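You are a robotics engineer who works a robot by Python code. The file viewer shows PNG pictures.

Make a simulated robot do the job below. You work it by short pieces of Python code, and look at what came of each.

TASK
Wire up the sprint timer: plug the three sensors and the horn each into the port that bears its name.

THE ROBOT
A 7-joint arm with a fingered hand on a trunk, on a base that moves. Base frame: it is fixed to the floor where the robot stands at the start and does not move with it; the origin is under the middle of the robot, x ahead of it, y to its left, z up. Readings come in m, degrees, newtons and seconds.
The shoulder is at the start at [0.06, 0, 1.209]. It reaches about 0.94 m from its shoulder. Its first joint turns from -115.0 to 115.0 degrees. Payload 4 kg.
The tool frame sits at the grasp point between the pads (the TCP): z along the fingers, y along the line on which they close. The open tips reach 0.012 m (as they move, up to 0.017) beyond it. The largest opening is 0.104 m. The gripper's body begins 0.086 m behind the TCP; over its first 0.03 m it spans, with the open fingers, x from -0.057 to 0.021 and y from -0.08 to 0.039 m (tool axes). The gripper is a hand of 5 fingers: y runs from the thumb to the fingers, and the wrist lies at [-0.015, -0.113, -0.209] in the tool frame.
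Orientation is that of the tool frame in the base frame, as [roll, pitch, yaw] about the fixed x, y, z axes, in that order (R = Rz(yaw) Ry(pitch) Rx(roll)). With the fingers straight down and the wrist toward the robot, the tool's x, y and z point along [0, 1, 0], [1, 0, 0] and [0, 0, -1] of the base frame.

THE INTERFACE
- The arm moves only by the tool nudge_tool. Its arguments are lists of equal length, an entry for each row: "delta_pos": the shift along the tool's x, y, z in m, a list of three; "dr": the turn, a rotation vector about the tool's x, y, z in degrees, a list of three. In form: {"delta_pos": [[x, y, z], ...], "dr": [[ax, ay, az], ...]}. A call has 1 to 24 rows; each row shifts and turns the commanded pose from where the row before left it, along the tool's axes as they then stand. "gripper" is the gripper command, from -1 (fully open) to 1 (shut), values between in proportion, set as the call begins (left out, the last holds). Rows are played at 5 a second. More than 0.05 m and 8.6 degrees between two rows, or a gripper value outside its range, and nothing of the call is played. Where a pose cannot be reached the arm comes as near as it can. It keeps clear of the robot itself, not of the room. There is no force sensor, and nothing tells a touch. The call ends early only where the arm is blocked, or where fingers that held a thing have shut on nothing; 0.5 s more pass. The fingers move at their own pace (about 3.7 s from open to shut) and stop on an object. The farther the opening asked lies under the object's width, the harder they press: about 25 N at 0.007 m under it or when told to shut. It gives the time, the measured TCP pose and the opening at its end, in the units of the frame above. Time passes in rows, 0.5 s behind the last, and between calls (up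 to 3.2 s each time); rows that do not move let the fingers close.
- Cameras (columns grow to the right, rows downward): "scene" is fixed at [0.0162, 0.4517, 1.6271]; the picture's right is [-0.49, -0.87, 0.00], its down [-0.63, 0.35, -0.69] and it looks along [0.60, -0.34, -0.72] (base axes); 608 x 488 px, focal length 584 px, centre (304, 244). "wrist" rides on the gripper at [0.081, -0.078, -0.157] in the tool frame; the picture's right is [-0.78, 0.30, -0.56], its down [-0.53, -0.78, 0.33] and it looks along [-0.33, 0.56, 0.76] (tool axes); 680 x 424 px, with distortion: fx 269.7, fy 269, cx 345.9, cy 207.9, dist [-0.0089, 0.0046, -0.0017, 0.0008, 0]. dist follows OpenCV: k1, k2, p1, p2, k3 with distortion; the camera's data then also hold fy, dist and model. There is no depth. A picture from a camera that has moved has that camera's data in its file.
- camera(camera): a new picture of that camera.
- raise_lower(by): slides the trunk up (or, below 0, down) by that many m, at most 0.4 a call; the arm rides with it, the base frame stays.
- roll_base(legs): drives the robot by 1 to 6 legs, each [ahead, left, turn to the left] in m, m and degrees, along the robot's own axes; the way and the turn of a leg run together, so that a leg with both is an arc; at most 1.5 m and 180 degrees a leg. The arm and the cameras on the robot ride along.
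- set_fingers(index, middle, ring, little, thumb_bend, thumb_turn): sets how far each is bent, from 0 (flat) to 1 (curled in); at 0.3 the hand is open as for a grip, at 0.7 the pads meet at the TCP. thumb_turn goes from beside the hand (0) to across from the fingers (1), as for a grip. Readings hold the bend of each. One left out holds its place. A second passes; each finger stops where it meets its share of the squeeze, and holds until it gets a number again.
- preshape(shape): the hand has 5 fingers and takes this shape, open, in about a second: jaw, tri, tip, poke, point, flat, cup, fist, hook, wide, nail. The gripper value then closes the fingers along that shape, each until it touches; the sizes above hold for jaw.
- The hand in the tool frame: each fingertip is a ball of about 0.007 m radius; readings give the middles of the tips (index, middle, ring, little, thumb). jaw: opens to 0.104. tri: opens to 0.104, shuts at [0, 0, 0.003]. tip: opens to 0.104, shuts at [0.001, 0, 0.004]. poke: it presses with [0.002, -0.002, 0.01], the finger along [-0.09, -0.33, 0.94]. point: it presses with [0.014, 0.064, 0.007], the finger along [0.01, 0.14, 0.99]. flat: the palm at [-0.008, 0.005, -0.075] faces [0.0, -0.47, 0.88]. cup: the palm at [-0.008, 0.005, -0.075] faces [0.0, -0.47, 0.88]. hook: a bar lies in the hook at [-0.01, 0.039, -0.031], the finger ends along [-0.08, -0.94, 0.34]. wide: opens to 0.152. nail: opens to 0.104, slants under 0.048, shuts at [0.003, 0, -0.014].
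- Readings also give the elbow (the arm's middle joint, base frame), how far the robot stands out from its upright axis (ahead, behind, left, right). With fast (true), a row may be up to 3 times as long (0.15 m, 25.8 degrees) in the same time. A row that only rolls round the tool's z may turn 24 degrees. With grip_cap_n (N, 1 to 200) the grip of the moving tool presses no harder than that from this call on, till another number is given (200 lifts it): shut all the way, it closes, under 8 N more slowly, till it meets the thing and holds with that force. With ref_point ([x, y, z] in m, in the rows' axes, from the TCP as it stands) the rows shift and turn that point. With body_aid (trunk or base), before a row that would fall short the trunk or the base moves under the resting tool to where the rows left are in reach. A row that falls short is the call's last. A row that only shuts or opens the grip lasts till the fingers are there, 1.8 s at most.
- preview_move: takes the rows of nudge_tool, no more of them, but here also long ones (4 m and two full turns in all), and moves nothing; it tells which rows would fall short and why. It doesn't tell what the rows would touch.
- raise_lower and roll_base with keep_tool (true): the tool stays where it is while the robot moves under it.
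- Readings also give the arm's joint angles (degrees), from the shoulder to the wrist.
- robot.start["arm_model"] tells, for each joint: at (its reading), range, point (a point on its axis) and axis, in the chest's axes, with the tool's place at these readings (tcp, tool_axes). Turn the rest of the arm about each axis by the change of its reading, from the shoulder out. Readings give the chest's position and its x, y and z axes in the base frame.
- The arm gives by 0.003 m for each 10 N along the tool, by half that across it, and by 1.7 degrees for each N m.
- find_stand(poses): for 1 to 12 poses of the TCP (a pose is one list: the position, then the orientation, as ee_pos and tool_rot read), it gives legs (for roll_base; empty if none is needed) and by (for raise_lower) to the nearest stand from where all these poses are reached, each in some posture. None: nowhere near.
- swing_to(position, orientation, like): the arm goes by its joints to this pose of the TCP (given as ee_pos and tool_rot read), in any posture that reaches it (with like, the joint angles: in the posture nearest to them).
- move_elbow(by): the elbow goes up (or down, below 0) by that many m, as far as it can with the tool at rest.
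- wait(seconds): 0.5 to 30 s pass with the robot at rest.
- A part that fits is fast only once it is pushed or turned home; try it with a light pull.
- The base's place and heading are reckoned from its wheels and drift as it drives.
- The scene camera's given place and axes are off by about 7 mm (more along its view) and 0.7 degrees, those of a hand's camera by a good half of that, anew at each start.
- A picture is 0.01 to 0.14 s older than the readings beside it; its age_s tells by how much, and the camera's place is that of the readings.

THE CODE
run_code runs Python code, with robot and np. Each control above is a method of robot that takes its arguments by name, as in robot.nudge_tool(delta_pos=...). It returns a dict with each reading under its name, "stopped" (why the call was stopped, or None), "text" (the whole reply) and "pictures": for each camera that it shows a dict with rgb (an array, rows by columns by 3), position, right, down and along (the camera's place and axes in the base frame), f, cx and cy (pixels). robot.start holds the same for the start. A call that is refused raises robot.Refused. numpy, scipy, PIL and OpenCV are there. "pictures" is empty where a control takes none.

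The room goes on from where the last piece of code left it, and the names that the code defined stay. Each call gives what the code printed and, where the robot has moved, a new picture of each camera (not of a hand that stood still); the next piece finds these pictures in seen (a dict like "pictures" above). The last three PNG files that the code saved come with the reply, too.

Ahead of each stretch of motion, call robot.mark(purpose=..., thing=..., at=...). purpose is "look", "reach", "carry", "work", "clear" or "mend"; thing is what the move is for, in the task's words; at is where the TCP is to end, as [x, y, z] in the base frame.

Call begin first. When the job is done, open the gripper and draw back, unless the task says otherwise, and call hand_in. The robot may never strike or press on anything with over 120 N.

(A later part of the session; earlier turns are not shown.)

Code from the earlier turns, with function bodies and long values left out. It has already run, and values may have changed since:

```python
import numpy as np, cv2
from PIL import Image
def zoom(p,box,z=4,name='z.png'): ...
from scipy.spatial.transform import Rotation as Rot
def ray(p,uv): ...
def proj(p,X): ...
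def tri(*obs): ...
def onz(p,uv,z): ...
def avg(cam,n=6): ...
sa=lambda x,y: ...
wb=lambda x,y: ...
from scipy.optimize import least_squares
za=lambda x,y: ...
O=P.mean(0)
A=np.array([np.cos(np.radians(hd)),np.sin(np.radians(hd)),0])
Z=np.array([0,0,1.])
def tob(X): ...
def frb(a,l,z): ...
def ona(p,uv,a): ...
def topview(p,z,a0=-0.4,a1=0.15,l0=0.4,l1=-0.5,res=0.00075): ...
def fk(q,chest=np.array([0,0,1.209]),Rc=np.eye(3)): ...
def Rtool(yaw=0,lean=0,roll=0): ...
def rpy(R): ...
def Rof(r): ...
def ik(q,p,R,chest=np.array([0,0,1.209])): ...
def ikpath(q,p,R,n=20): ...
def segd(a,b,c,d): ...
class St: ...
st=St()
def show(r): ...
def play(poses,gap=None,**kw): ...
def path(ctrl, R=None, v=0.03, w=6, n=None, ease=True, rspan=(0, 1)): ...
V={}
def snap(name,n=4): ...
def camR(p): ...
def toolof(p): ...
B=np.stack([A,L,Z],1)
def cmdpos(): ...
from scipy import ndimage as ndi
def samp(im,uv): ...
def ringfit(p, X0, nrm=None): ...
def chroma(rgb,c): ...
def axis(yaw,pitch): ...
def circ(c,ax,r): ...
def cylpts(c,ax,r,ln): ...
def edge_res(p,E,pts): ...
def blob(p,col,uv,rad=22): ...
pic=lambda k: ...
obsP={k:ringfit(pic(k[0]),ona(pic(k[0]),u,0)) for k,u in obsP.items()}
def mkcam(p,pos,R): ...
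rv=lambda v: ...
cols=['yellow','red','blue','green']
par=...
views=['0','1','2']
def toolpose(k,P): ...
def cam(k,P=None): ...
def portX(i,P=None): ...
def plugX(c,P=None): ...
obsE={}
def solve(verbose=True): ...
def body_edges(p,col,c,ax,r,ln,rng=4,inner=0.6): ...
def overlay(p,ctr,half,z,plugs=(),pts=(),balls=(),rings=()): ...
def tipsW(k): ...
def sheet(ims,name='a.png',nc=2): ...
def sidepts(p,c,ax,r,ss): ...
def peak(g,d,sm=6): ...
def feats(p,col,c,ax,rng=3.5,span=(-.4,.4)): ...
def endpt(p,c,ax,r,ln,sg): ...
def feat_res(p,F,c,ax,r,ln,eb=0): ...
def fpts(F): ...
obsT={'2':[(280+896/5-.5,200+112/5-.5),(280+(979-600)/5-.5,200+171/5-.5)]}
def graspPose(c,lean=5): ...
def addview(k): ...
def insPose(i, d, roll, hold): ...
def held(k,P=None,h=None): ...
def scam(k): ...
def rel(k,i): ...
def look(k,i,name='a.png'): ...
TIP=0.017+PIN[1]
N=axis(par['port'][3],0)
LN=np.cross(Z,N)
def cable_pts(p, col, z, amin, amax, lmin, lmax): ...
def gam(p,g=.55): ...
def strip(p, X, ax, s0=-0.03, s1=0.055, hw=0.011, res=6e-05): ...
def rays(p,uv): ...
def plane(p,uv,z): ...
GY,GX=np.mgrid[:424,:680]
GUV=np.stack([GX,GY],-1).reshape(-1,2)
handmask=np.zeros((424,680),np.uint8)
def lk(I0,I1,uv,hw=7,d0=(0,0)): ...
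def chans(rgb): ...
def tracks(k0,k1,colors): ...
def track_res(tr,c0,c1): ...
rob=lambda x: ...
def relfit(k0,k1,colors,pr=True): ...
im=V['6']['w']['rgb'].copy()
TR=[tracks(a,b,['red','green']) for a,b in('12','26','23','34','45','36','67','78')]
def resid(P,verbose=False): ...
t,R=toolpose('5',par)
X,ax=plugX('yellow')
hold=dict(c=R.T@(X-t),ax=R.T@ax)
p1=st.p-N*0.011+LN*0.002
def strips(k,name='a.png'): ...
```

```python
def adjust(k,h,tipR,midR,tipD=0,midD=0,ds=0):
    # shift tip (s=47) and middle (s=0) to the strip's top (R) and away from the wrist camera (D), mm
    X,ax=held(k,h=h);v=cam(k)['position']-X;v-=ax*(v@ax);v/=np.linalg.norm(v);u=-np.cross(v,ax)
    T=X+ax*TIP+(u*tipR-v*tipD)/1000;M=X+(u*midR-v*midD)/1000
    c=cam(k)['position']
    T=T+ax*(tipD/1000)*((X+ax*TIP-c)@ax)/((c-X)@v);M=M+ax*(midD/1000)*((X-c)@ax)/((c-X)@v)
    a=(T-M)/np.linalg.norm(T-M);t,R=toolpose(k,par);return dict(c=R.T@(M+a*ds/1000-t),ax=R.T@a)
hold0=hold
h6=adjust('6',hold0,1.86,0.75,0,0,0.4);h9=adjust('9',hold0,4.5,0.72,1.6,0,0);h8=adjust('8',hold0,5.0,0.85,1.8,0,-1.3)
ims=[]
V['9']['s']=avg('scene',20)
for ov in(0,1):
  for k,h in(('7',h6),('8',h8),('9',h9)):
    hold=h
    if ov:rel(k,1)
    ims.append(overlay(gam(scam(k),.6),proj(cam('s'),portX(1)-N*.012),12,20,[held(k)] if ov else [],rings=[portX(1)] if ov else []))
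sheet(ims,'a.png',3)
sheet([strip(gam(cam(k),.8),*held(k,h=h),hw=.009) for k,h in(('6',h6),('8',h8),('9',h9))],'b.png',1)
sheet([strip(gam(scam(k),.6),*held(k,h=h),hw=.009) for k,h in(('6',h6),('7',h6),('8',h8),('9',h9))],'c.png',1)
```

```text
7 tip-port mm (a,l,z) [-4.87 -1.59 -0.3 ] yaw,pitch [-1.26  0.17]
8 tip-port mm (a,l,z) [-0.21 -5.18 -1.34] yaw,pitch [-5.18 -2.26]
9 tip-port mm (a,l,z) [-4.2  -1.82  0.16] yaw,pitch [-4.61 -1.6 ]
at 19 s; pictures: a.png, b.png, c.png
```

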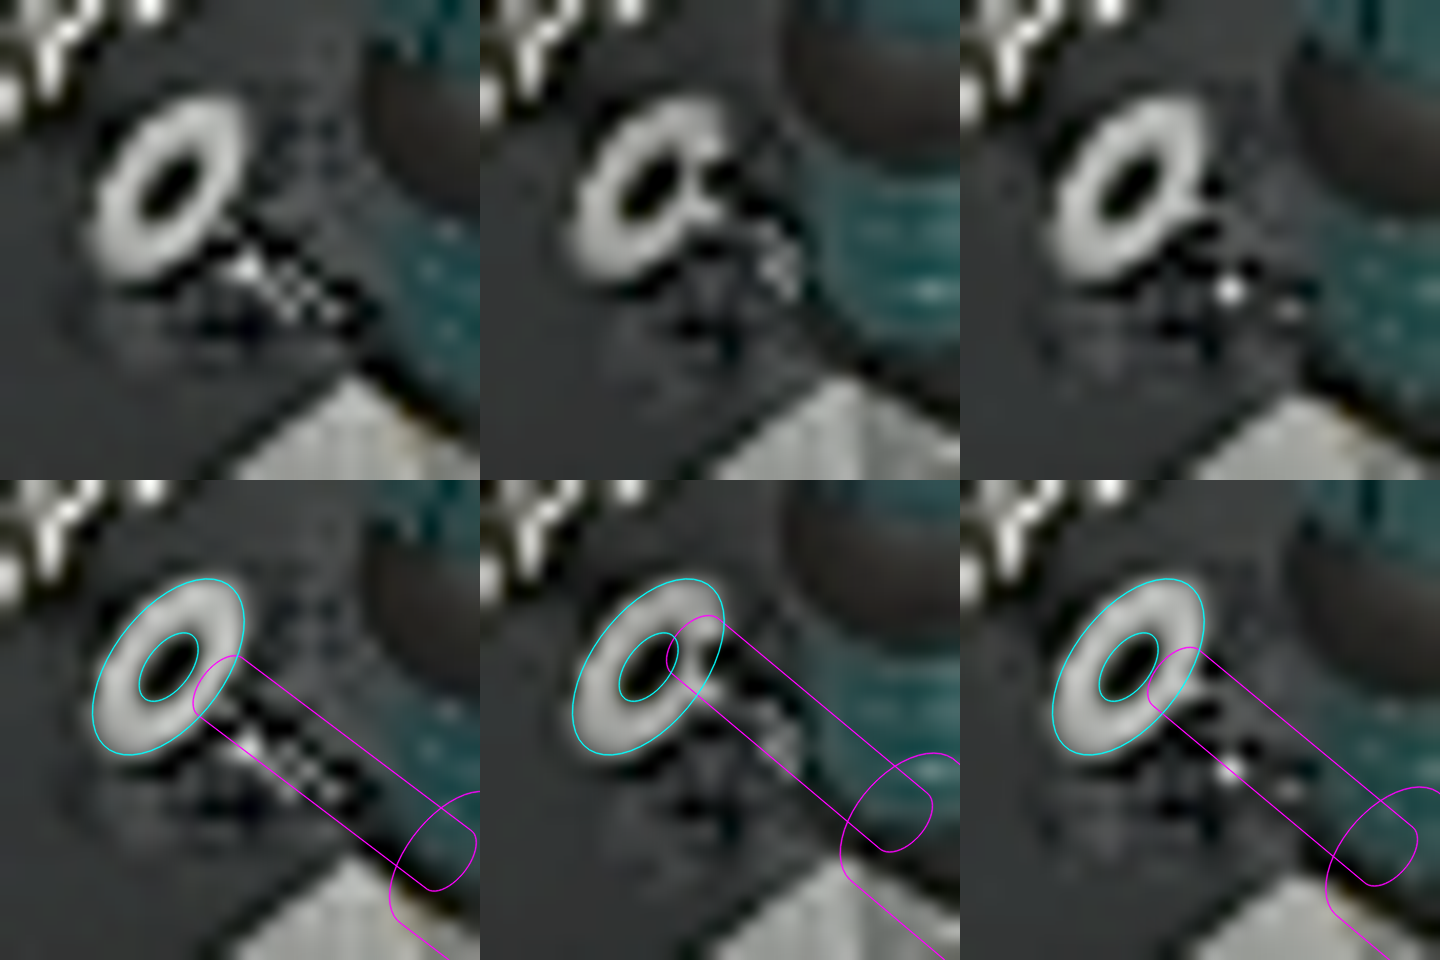

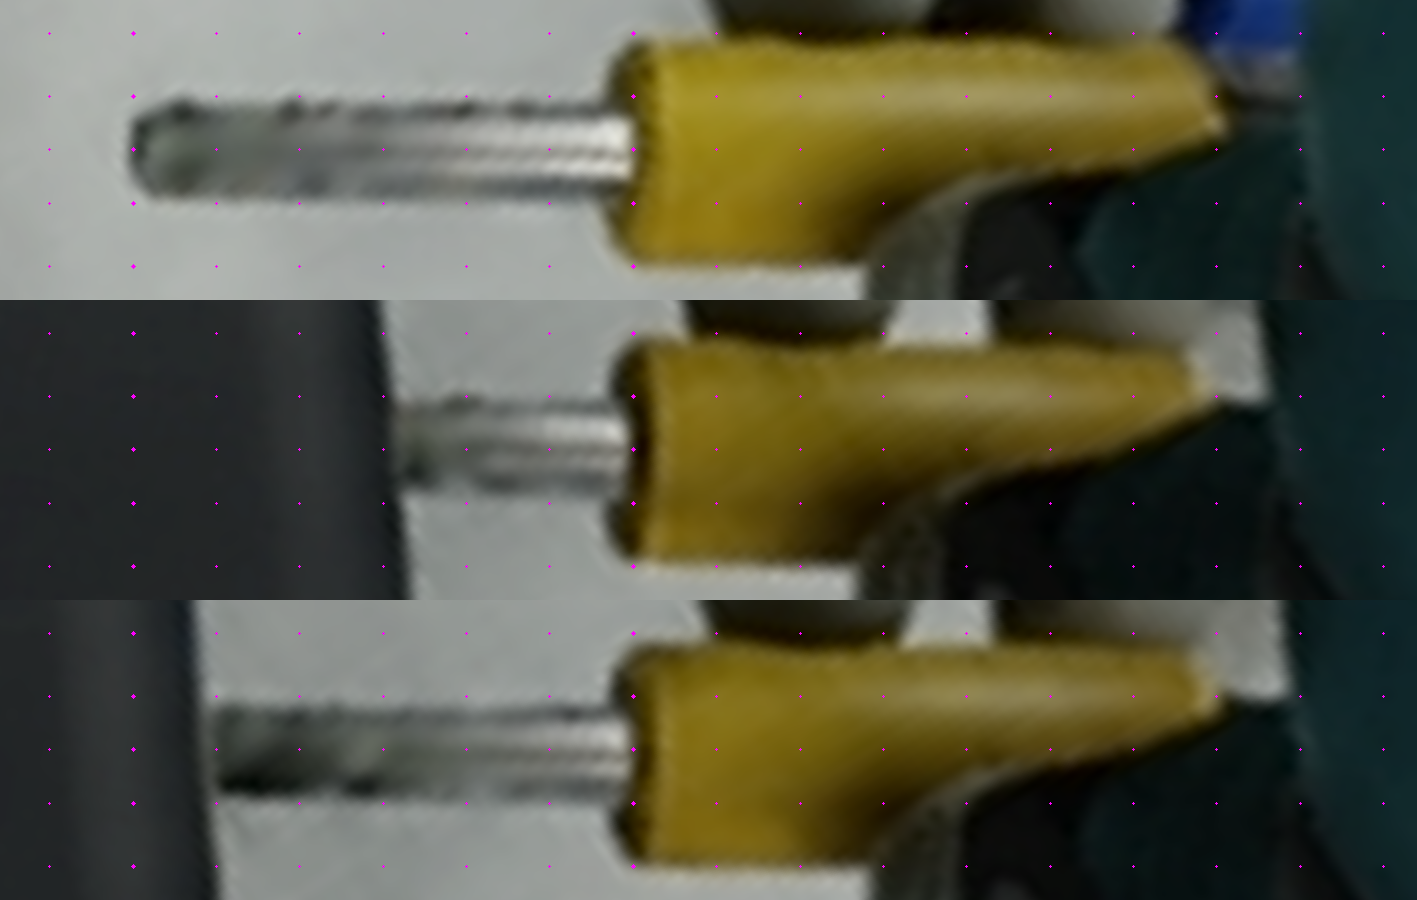

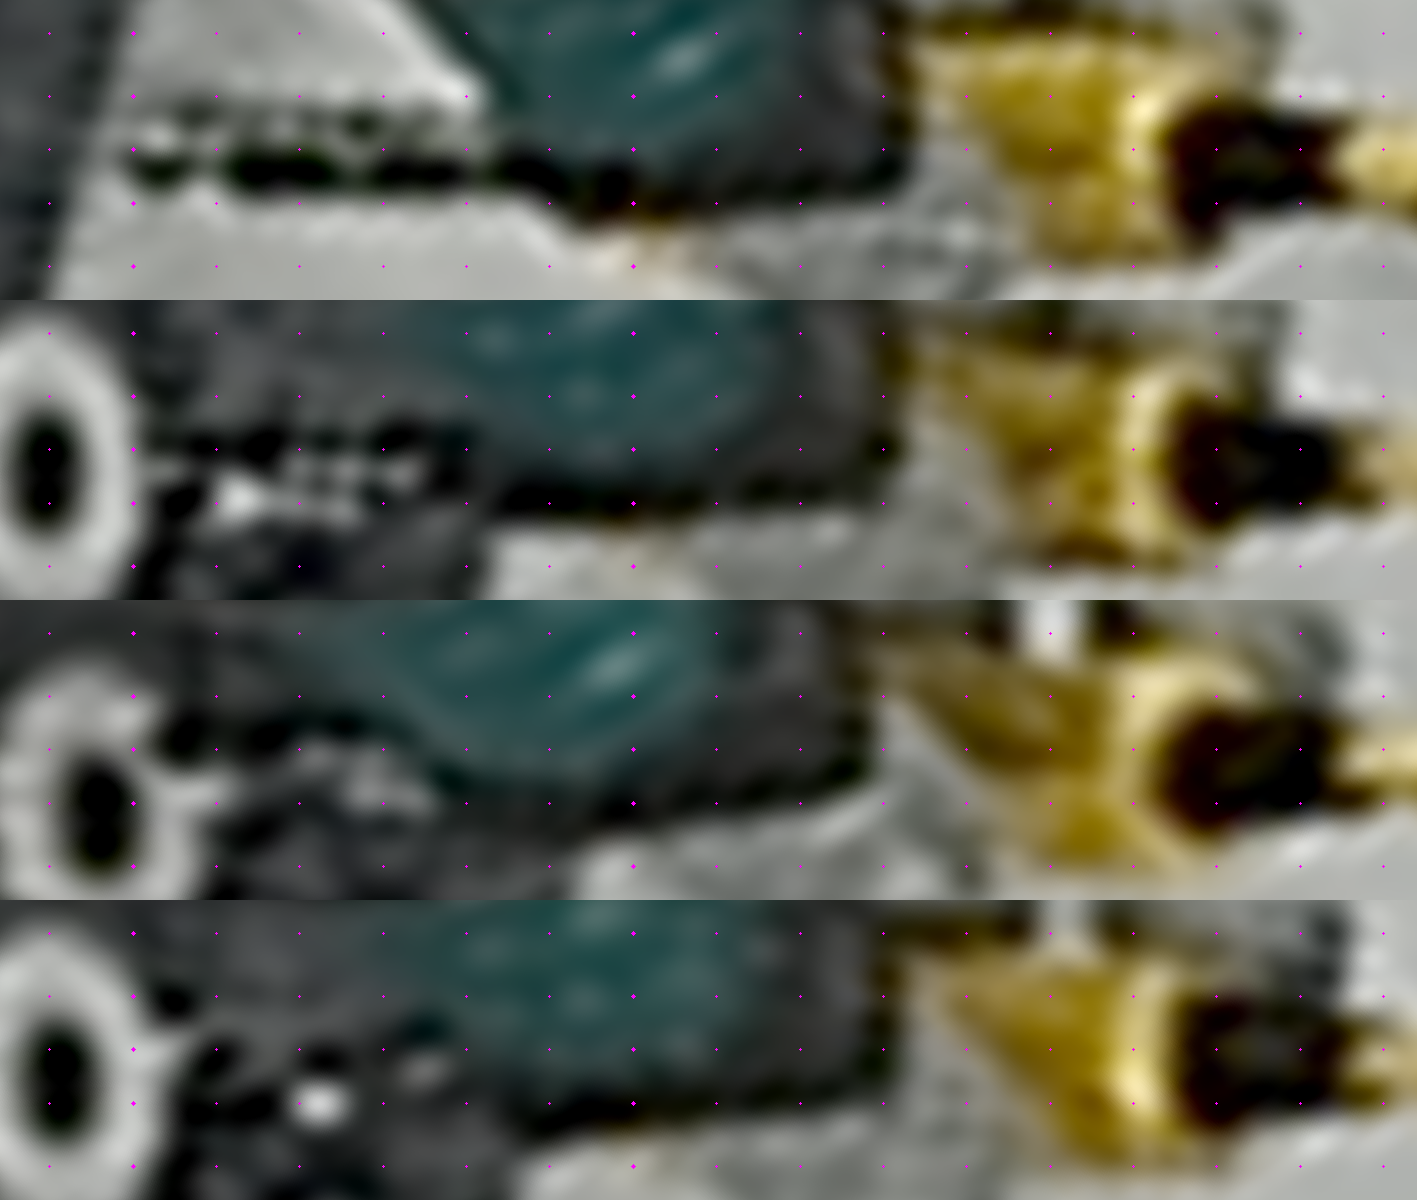

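```python
hold=adjust('9',h9,0,0,0.6,0.6)
N=axis(par['port'][3],0);LN=np.cross(Z,N)
def corrected(k,i,d,rot=True):
    # commanded pose that should bring the measured tip d in front of port i
    t,R=toolpose(k,par);X,ax=held(k);T=X+ax*TIP
    Q=Rot.from_rotvec(np.cross(ax,N)*rot).as_matrix()
    t2=portX(i)-N*d+Q@(t-T)
    return st.p+(t2-t),Q@st.R
def meas(k,ref,colors,i):
    snap(k,6);addview(k);relfit(ref,k,colors);e=rel(k,i);strips(k)
    print('true-cmd',((toolpose(k,par)[0]-V[k]['p'])@B*1000).round(2));return e
for k in '6789':print(k,((toolpose(k,par)[0]-V[k]['p'])@B*1000).round(2))
p,R=corrected('9',1,0.003)
robot.mark(purpose='mend',thing='plug of the SPLIT sensor',at=list(p))
r=play(path([p],R,n=4))
meas('10','7',['red','green'],1);
```

```text
6 [0.43 0.19 1.53]
7 [ 1.12 -0.51  0.49]
8 [-4.28 -1.3   0.02]
9 [ 1.35 -0.43  1.  ]
t 19.7 stop None bench [-0.0488  0.0339  0.8474] err mm [-0.7 -0.7 -0.5] rot err [-0.47  0.14  0.08] gap 0.009
 q [-47.6, 84.1, -52.2, 57.8, 48.0, 51.5, 74.5] elbow [-0.3831  0.1726  1.2439] chest [0.0025, 0.0029, 1.2076] bend [0.68, 0.69, 1.0, 1.0, 0.66, 1.0]
 tips [[0.0079, 0.0106, 0.0032], [-0.0098, 0.0103, 0.0043], [-0.0253, -0.0044, -0.0653], [-0.0369, -0.0061, -0.0705], [-0.0003, -0.0107, 0.0017]]
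7 10 n 31 4 rms 0.04 0.16 d [ 0.    0.76 -0.21] [ 0.15  0.02 -0.12] sd [0.31 0.3  0.35 0.03 0.05 0.04]
10 tip-port mm (a,l,z) [-5.1   0.46 -1.88] yaw,pitch [-0.02 -0.18]
true-cmd [-0.75  0.05 -0.71]
at 20 s; pictures: scene, wrist, a.png
```

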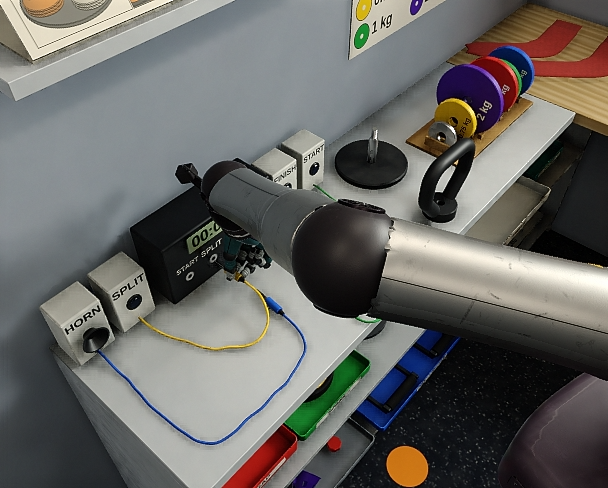

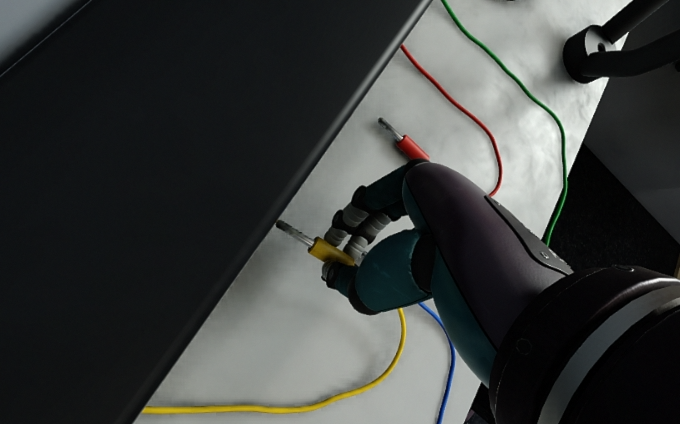

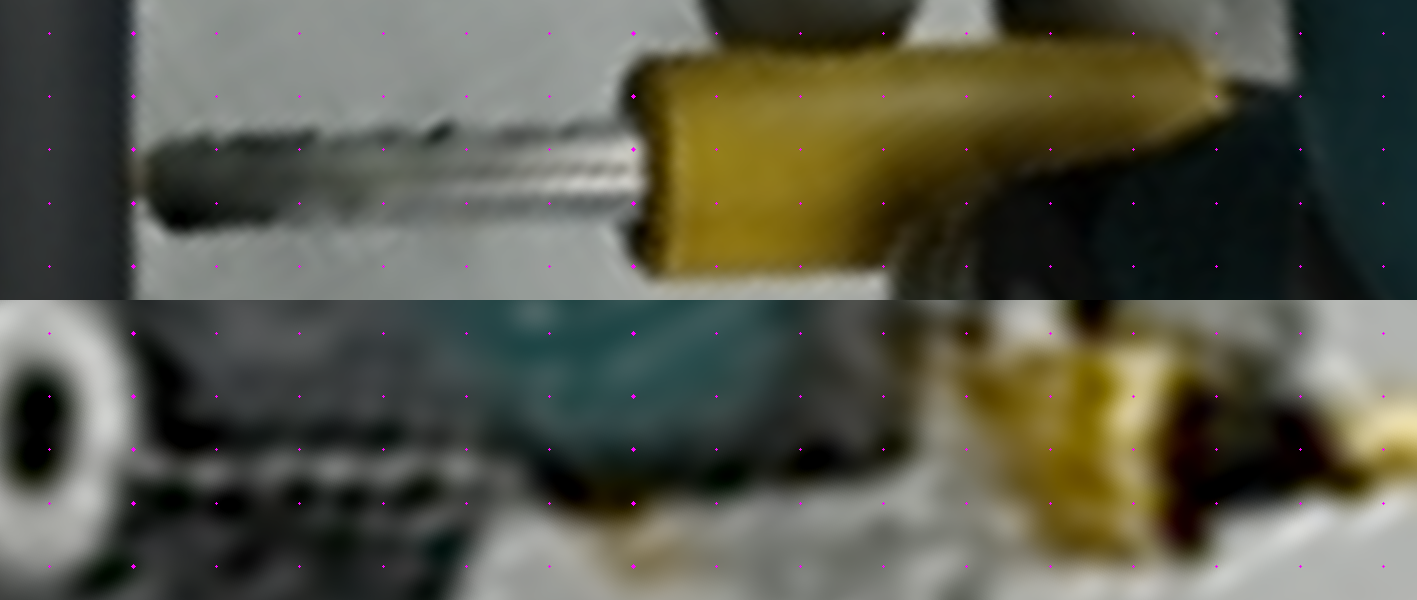

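```python
_tracks_old=tracks
def free(c,uv):
    u=np.round(uv).astype(int);ok=(u[:,0]>8)&(u[:,0]<671)&(u[:,1]>8)&(u[:,1]<415);u=np.clip(u,0,[679,423])
    top=(plane(c,np.clip(uv,0,[679,423]),.936)-O)@A
    return ok&(handmask[u[:,1],u[:,0]]==0)&((top<-.001)|(rays(c,u)[:,2]>0))
def tracks(k0,k1,colors):
    tr=_tracks_old(k0,k1,colors);c0,c1=cam(k0),cam(k1)
    d=rays(c0,GUV);b=(plane(c0,GUV,.802)-O)@B
    def warp(uv):
        e=rays(c0,uv);return proj(c1,c0['position']+1.3*e/np.linalg.norm(e,axis=1)[:,None])
    m=warp(GUV);far=(free(c0,GUV)&free(c1,m)&((b[:,0]<-.3)|(b[:,1]<-.33)|(d[:,2]>0))).reshape(424,680);m=m.reshape(424,680,2).astype(np.float32)
    g0,g1=[(255*(c['rgb'].mean(2)/255)**.6).astype(np.float32) for c in(c0,c1)];g1=cv2.remap(g1,m[...,0],m[...,1],cv2.INTER_LANCZOS4)
    u8=lambda g:np.clip(g*1.5,0,255).astype(np.uint8)
    pts=cv2.goodFeaturesToTrack(g0,90,.001,8,mask=far.astype(np.uint8),blockSize=7);F=[]
    q,s_,_=cv2.calcOpticalFlowPyrLK(u8(g0),u8(g1),pts,None,winSize=(17,17),maxLevel=2)
    J0,J1=[[ndi.gaussian_filter(g.astype(float),.8)] for g in(g0,g1)]
    for u,v in zip(pts[:,0].astype(float),q[:,0].astype(float)):
        for d0 in((0,0),v-u):
            dd,cc,w,E=lk(J0,J1,u,6,d0)
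            if cc>.95 and w[0]>.1*w[1]:F.append((u,warp(u+dd)));break
    tr['F']=[np.array(x) for x in zip(*F)];return tr
for ref in('6','9','7'):relfit(ref,'10',['red','green'])
hold=adjust('10',hold,-1.95,-0.23,-0.9,0,-0.7);rel('10',1)
def target(i,d,bias,rot=1.):
    ax=st.R@hold['ax'];R=Rot.from_rotvec(np.cross(ax,N)*rot).as_matrix()@st.R
    return portX(i)-N*d-R@(hold['c']+hold['ax']*TIP)-B@np.array(bias)/1000,R
p,R=target(1,0.0018,[0.6,-0.3,0.1],0.5)
print((p-st.p)@B*1000)
r=play([(p-N*0.0025,R),(p-N*0.001,R),(p,R)])
meas('11','7',['red','green'],1);
```

```text
code24:18: RuntimeWarning: invalid value encountered in scalar divide
  S=hp(get(I1,uv+d));cc=S@T/np.linalg.norm(S)/np.linalg.norm(T);S*=np.linalg.norm(T)/np.linalg.norm(S)
code24:18: RuntimeWarning: divide by zero encountered in scalar divide
  S=hp(get(I1,uv+d));cc=S@T/np.linalg.norm(S)/np.linalg.norm(T);S*=np.linalg.norm(T)/np.linalg.norm(S)
code24:18: RuntimeWarning: invalid value encountered in multiply
  S=hp(get(I1,uv+d));cc=S@T/np.linalg.norm(S)/np.linalg.norm(T);S*=np.linalg.norm(T)/np.linalg.norm(S)
6 10 n 35 21 rms 0.04 0.06 d [0.6  1.1  0.53] [ 0.23  0.02 -0.18] sd [0.17 0.23 0.21 0.01 0.04 0.02]
9 10 n 35 28 rms 0.05 0.05 d [0.15 0.86 0.02] [ 0.18  0.02 -0.14] sd [0.29 0.26 0.29 0.03 0.04 0.04]
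7 10 n 31 23 rms 0.04 0.04 d [ 0.01  0.88 -0.02] [ 0.16 -0.01 -0.12] sd [0.3  0.25 0.28 0.02 0.04 0.04]
10 tip-port mm (a,l,z) [-5.83  2.56 -0.92] yaw,pitch [2.14 0.79]
[ 2.6484 -1.1859  0.5599]
t 20.8 stop None bench [-0.0436  0.0341  0.8484] err mm [ 1.8  0.7 -0.1] rot err [ 0.12 -0.1  -0.07] gap 0.0089
 q [-46.8, 84.5, -52.3, 56.1, 47.8, 52.9, 75.8] elbow [-0.3792  0.1658  1.2431] chest [0.0027, 0.0029, 1.2076] bend [0.68, 0.69, 1.0, 1.0, 0.66, 1.0]
 tips [[0.0076, 0.0115, 0.0035], [-0.0114, 0.0099, 0.0038], [-0.0253, -0.0044, -0.0653], [-0.0369, -0.0061, -0.0705], [-0.0009, -0.0124, 0.0026]]
7 11 n 31 25 rms 0.04 0.05 d [-1.39 -0.56 -0.41] [0.   0.2  0.11] sd [0.25 0.19 0.19 0.02 0.04 0.03]
11 tip-port mm (a,l,z) [-2.    0.49 -0.66] yaw,pitch [1.13 0.37]
true-cmd [ 0.41  0.15 -0.48]
at 21 s; pictures: scene, wrist, a.png
```

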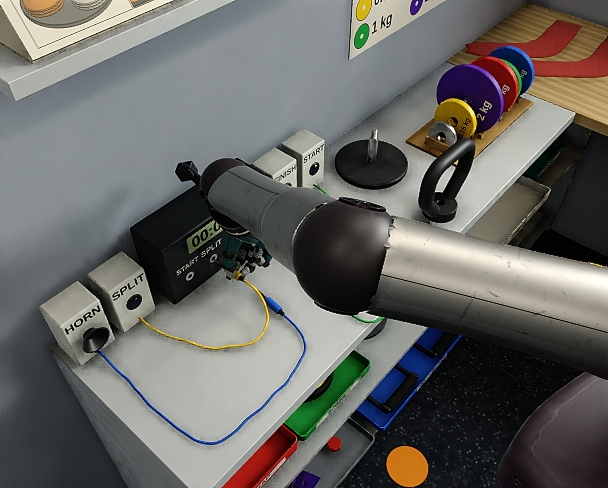

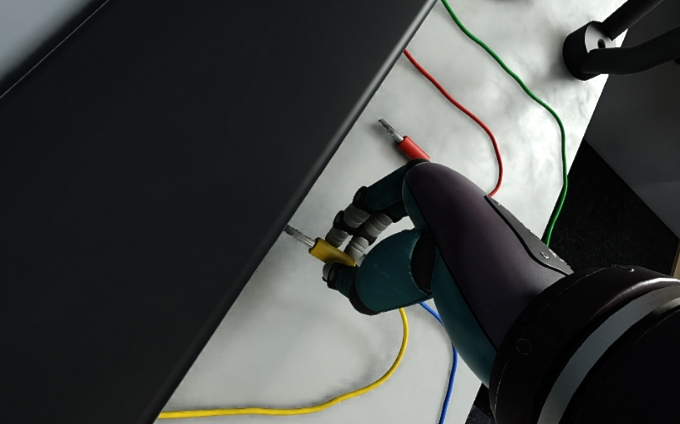

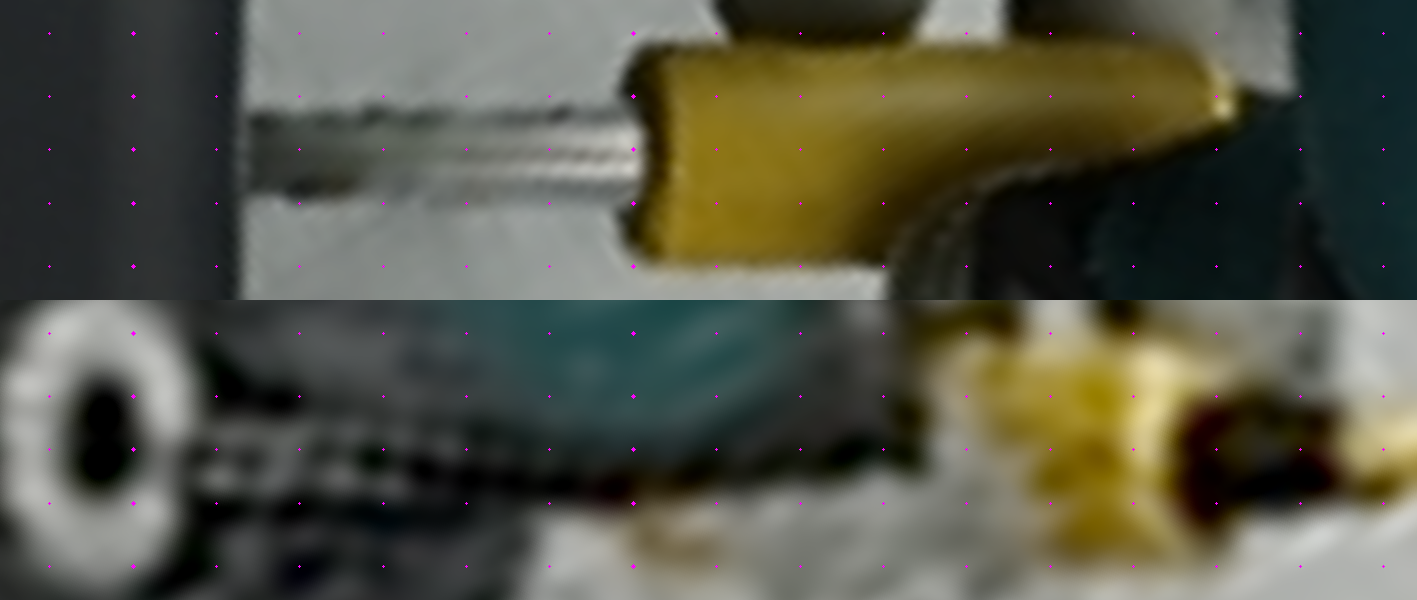

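```python
import warnings;warnings.filterwarnings('ignore')
hold=adjust('11',hold,-0.25,-0.2,0,0,-0.7)
p1=st.p-LN*0.0006+Z*0.0006
robot.mark(purpose='work',thing='plug of the SPLIT sensor into the SPLIT port',at=list(p1+N*0.033))
r=play([(p1+N*d,st.R) for d in(0.001,0.0025,0.004,0.006)])
meas('12','7',['red','green'],1);
```

```text
t 22.0 stop None bench [-0.0393  0.0334  0.8488] err mm [ 0.1  0.6 -0.3] rot err [ 0.12 -0.1   0.03] gap 0.0089
 q [-45.8, 84.9, -52.5, 54.1, 47.4, 53.8, 76.3] elbow [-0.378   0.1643  1.2371] chest [0.0027, 0.0029, 1.2076] bend [0.68, 0.69, 1.0, 1.0, 0.66, 1.0]
 tips [[0.0076, 0.0115, 0.0035], [-0.0114, 0.0099, 0.0038], [-0.0253, -0.0044, -0.0653], [-0.0369, -0.0061, -0.0705], [-0.0009, -0.0124, 0.0026]]
7 12 n 30 24 rms 0.03 0.03 d [ 0.43 -1.42  0.9 ] [-0.02  0.14  0.11] sd [0.23 0.25 0.27 0.02 0.02 0.03]
12 tip-port mm (a,l,z) [ 3.42 -0.79  1.09] yaw,pitch [1.3  0.43]
true-cmd [ 0.54 -0.86  0.64]
at 22 s; pictures: scene, wrist, a.png
```

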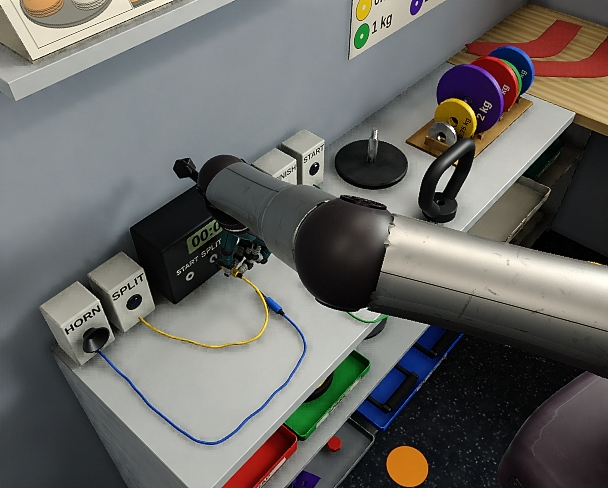

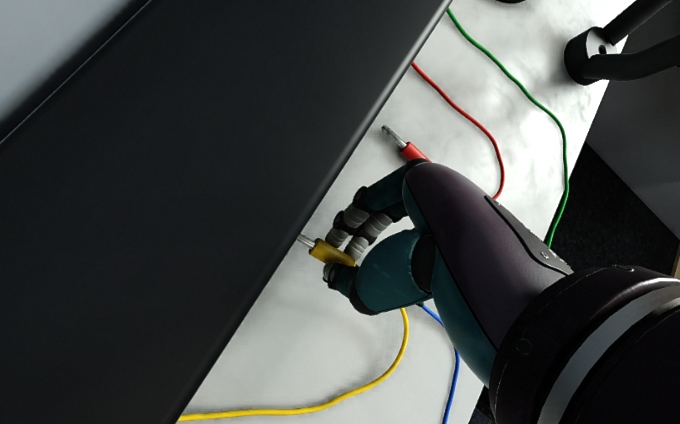

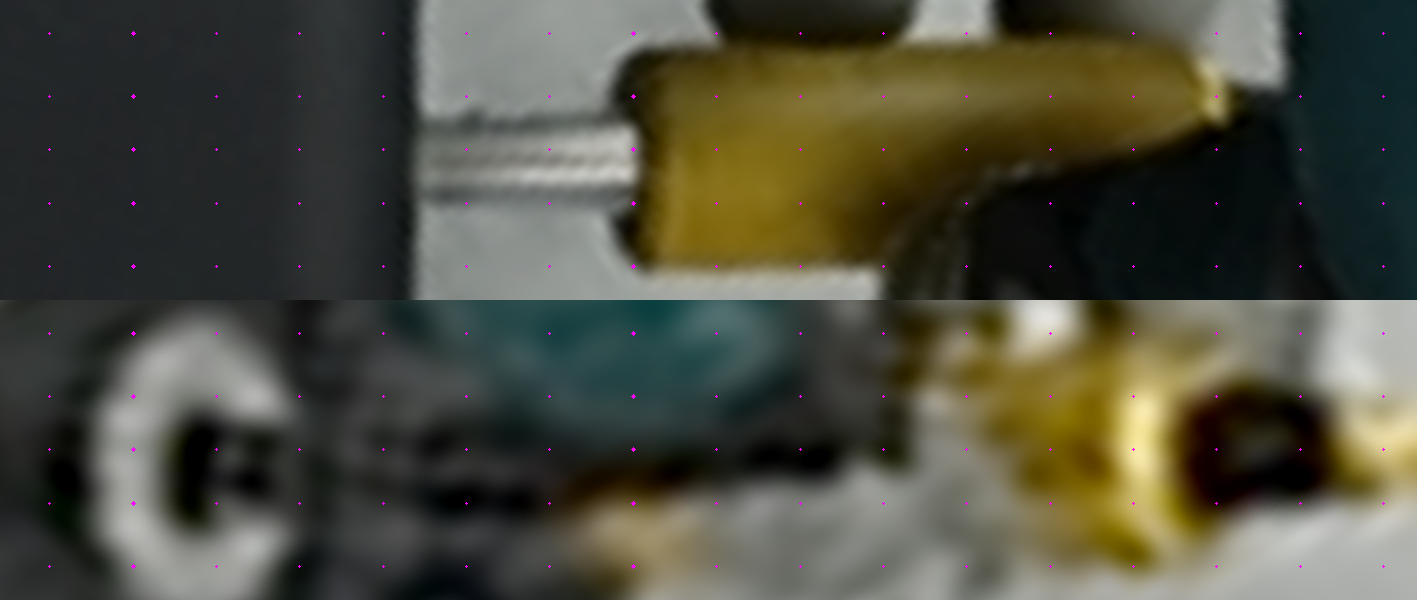

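```python
p,R=target(1,-0.024,[0.5,-0.4,0.3],0.7);print((p-st.p)@B*1000)
r=play(path([p-N*0.01,p],R,n=6))
def meas(k,ref,colors,i):
    snap(k,6);addview(k)
    try:relfit(ref,k,colors)
    except Exception as ex:print('no fit',ex)
    e=rel(k,i);strips(k)
    print('true-cmd',((toolpose(k,par)[0]-V[k]['p'])@B*1000).round(2));return e
meas('13','12',['red','green'],1);
```

```text
[20.578   1.2381 -0.4988]
t 23.7 stop None bench [-0.0218  0.0311  0.8483] err mm [-3.  -3.  -0.3] rot err [-0.2   0.67 -0.19] gap 0.0084
 q [-42.8, 87.7, -53.7, 45.6, 45.8, 58.6, 80.9] elbow [-0.3658  0.1454  1.2238] chest [0.0005, -0.0001, 1.2091] bend [0.7, 0.7, 1.0, 1.0, 0.66, 1.0]
 tips [[0.0079, 0.0077, 0.002], [-0.0104, 0.0081, 0.0021], [-0.0253, -0.0044, -0.0653], [-0.0369, -0.0061, -0.0705], [-0.007, -0.0108, 0.0016]]
12 13 n 29 28 rms 0.05 0.06 d [-0.93  0.03  0.91] [-0.05  0.02  0.01] sd [0.27 0.21 0.18 0.02 0.05 0.03]
13 tip-port mm (a,l,z) [19.51 -2.71 -0.27] yaw,pitch [ 0.17 -0.55]
true-cmd [-3.94 -2.96  0.64]
at 24 s; pictures: scene, wrist, a.png
```

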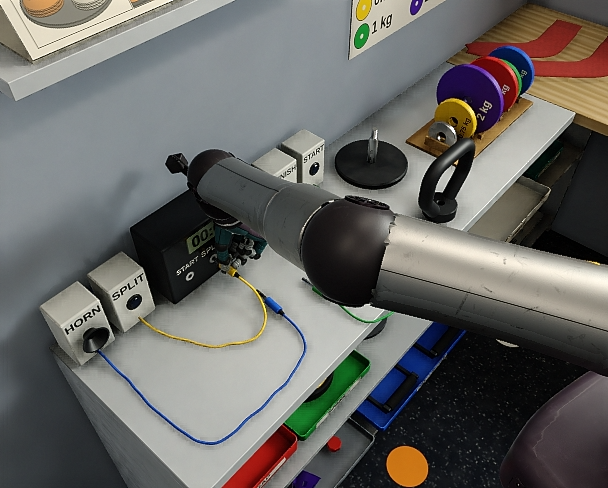

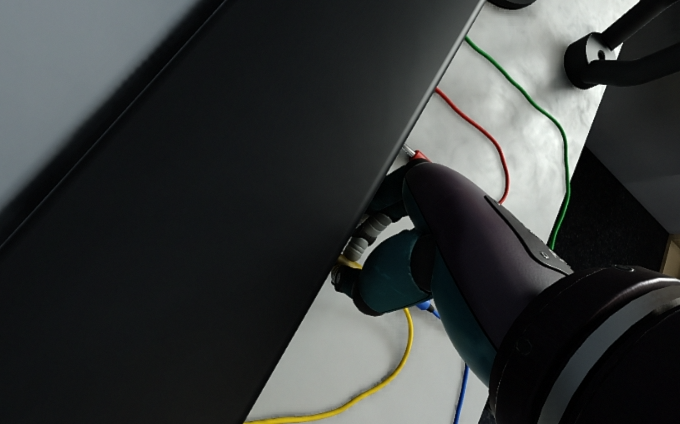

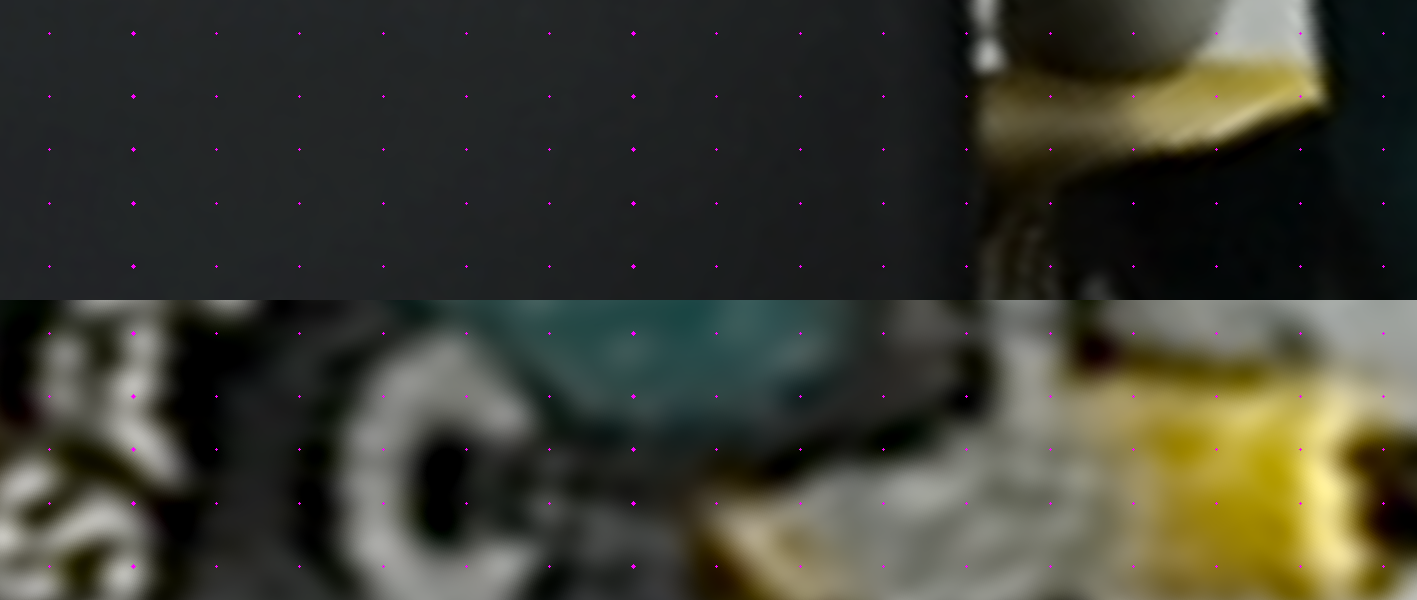

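```python
def portstrip(k,i,g=.6):
    # scene picture along the port's axis; the face is at the big ticks on the left
    return strip(gam(scam(k),g),portX(i)-N*TIP,N,s0=-.035,s1=.06,hw=.016,res=.00007)
sheet([portstrip(k,1) for k in('11','12','13')],'a.png',1)
sheet([overlay(gam(scam(k),.6),proj(cam('s'),portX(1)-N*.03+Z*.02),40,9) for k in('12','13')]+[overlay(gam(cam(k),.6),(360,255),60,6) for k in('12','13')],'b.png',2)
for k in('7','8','9','12','13'):print(k,V[k]['r']['chest axes'],V[k]['r']['chest position'])
```

```text
7 [[1.0, 0.0, -0.002], [0.0, 1.0, -0.0019], [0.002, 0.0019, 1.0]] [0.0028, 0.0017, 1.2085]
8 [[1.0, 0.0, -0.0007], [0.0, 1.0, -0.0014], [0.0007, 0.0014, 1.0]] [0.0001, 0.001, 1.2083]
9 [[1.0, 0.0001, -0.0018], [-0.0001, 1.0, -0.002], [0.0018, 0.002, 1.0]] [0.0028, 0.003, 1.2076]
12 [[1.0, 0.0, -0.002], [0.0, 1.0, -0.0019], [0.002, 0.0019, 1.0]] [0.0027, 0.0029, 1.2076]
13 [[1.0, -0.0003, -0.0005], [0.0003, 1.0, -0.001], [0.0005, 0.001, 1.0]] [0.0005, -0.0001, 1.2091]
at 24 s; pictures: a.png, b.png
```

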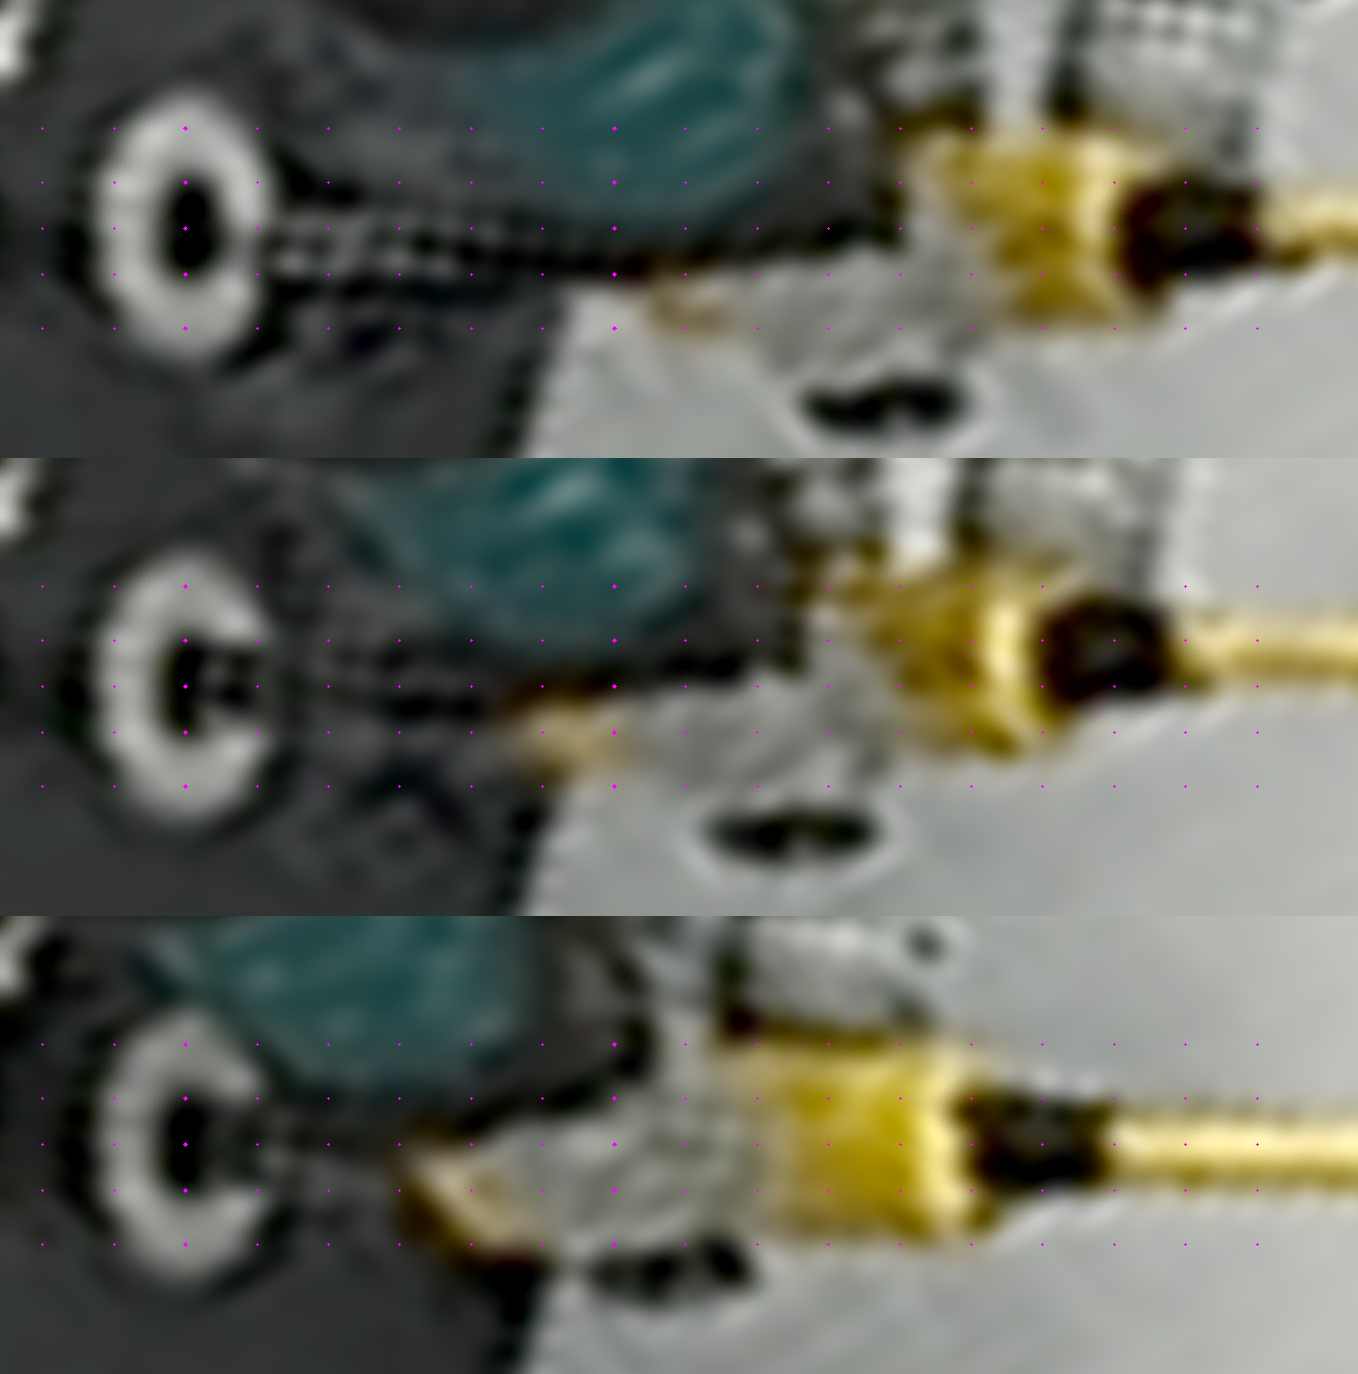

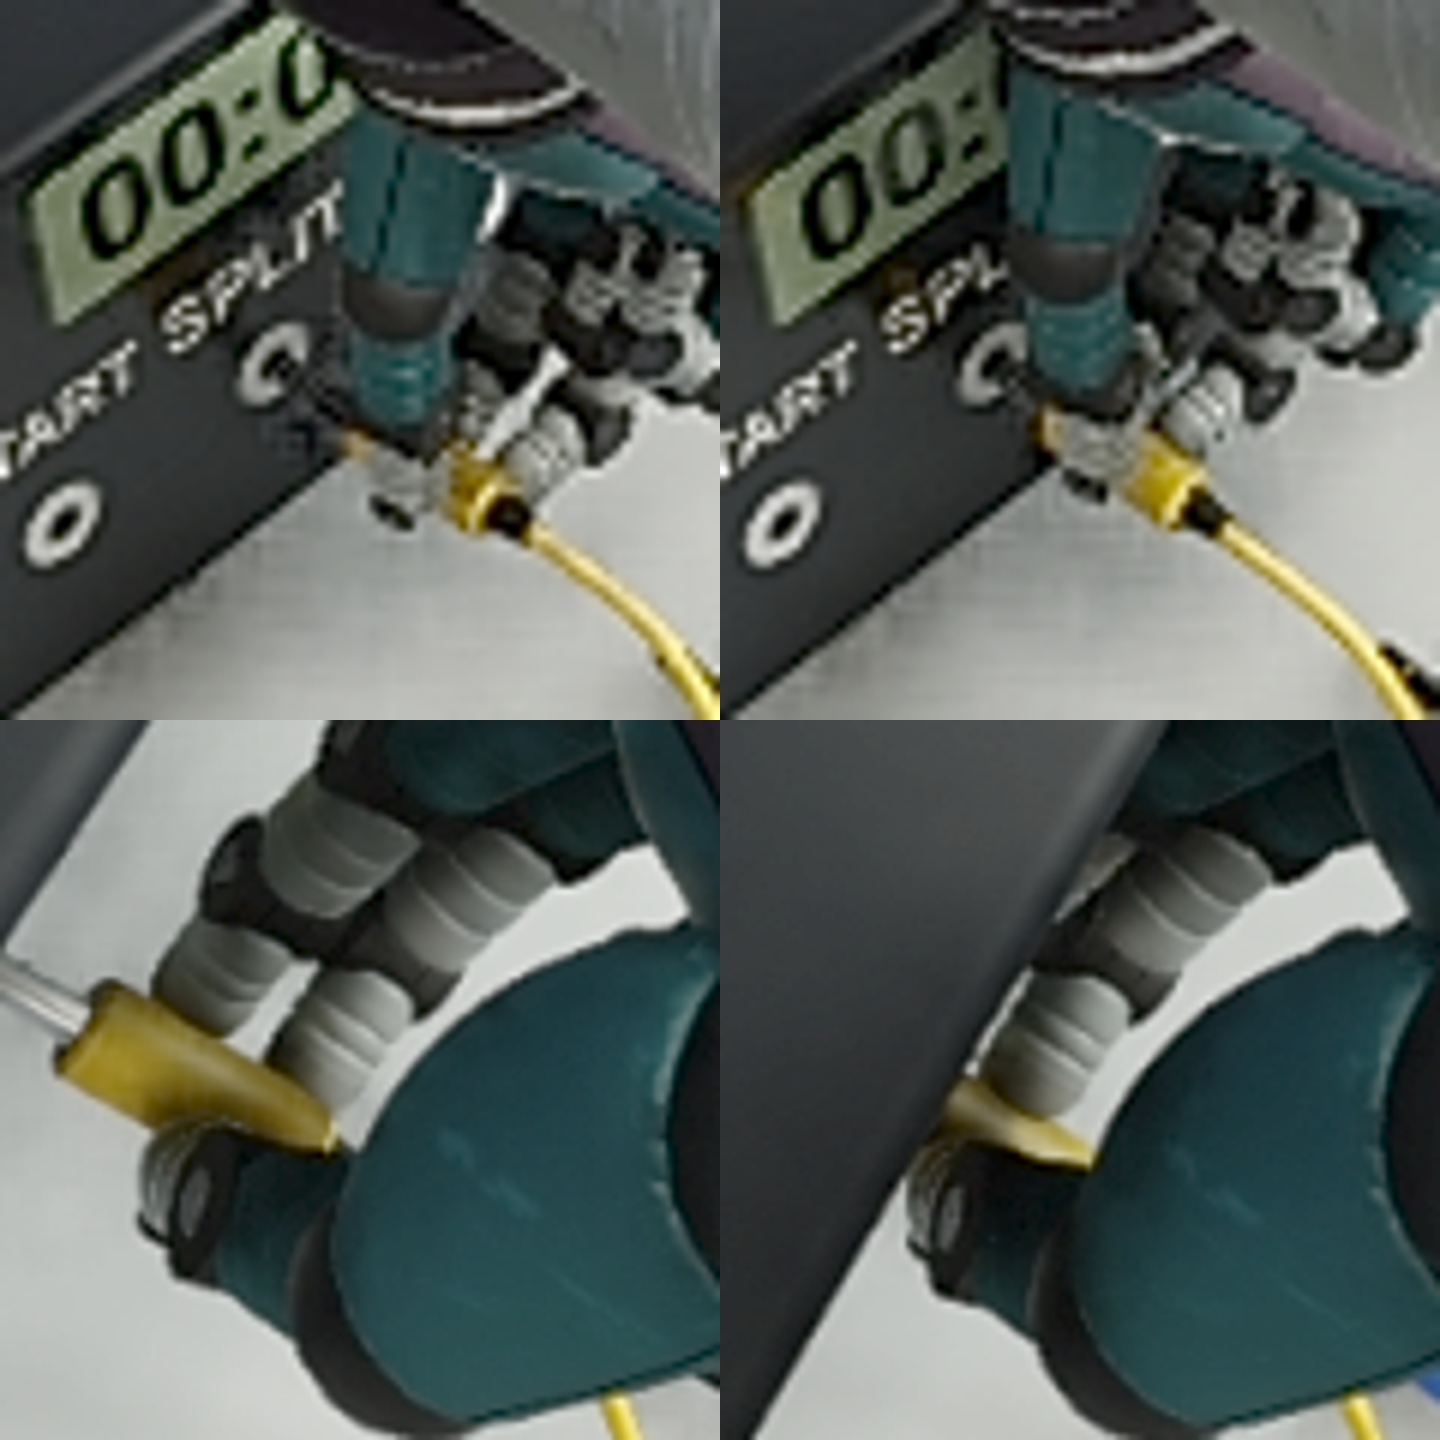

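```python
def gripOn(i,depth,back=0.004,roll=15,lean=3,dz=0,dl=0):
    R=Rtool(par['port'][3],lean,roll)
    return portX(i)+N*(depth-TIP-back)+Z*dz+LN*dl-R@np.array([0,0,0.003]),R
p,R=gripOn(1,0.010,back=0.004,roll=20,lean=4,dz=-0.001)
print((p-st.p)@B*1000)
robot.mark(purpose='mend',thing='plug of the SPLIT sensor',at=list(p))
r=play([(st.p-N*0.004-LN*0.001,st.R)])
q0=st.p.copy()
r=play([(q0,st.R)]*3+path([p],R,n=4),gap=0.024)
snap('14',6);addview('14');relfit('12','14',['red','green'])
def wstrip(k,i,g=.7):return strip(gam(cam(k),g),portX(i)-N*TIP,N,s0=-.035,s1=.06,hw=.016,res=.00007)
sheet([portstrip('13',1),portstrip('14',1),wstrip('14',1)],'a.png',1)
```

```text
[-15.2922   1.3185  -1.882 ]
t 24.5 stop None bench [-0.0224  0.0314  0.8499] err mm [ 0.4 -1.6  1.3] rot err [-0.19  0.17  0.01] gap 0.0081
 q [-43.2, 87.2, -53.5, 46.8, 46.0, 57.7, 80.2] elbow [-0.3731  0.147   1.2253] chest [0.0021, 0.0015, 1.209] bend [0.7, 0.7, 0.98, 0.99, 0.67, 1.0]
 tips [[0.0079, 0.0094, 0.0029], [-0.0084, 0.0091, 0.0019], [-0.0244, -0.0055, -0.0605], [-0.0368, -0.0083, -0.0647], [-0.0012, -0.0115, 0.0029]]
t 27.0 stop None bench [-0.034   0.0383  0.8467] err mm [0.1 2.9 0. ] rot err [ 0.05 -0.04  0.05] gap 0.0236
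 q [-45.6, 88.2, -56.0, 47.9, 46.6, 59.7, 83.3] elbow [-0.3783  0.1635  1.22  ] chest [0.0027, 0.003, 1.2085] bend [0.6, 0.61, 0.95, 0.96, 0.61, 1.0]
 tips [[0.0089, 0.0187, 0.0047], [-0.0078, 0.0191, 0.0047], [-0.0246, -0.0071, -0.055], [-0.0356, -0.0081, -0.0617], [-0.0002, -0.0201, 0.0036]]
12 14 n 31 26 rms 0.04 0.09 d [ 0.27 -1.75  0.17] [-0.08  0.01 -0.02] sd [0.09 0.25 0.26 0.02 0.03 0.01]
at 27 s; pictures: scene, wrist, a.png
```

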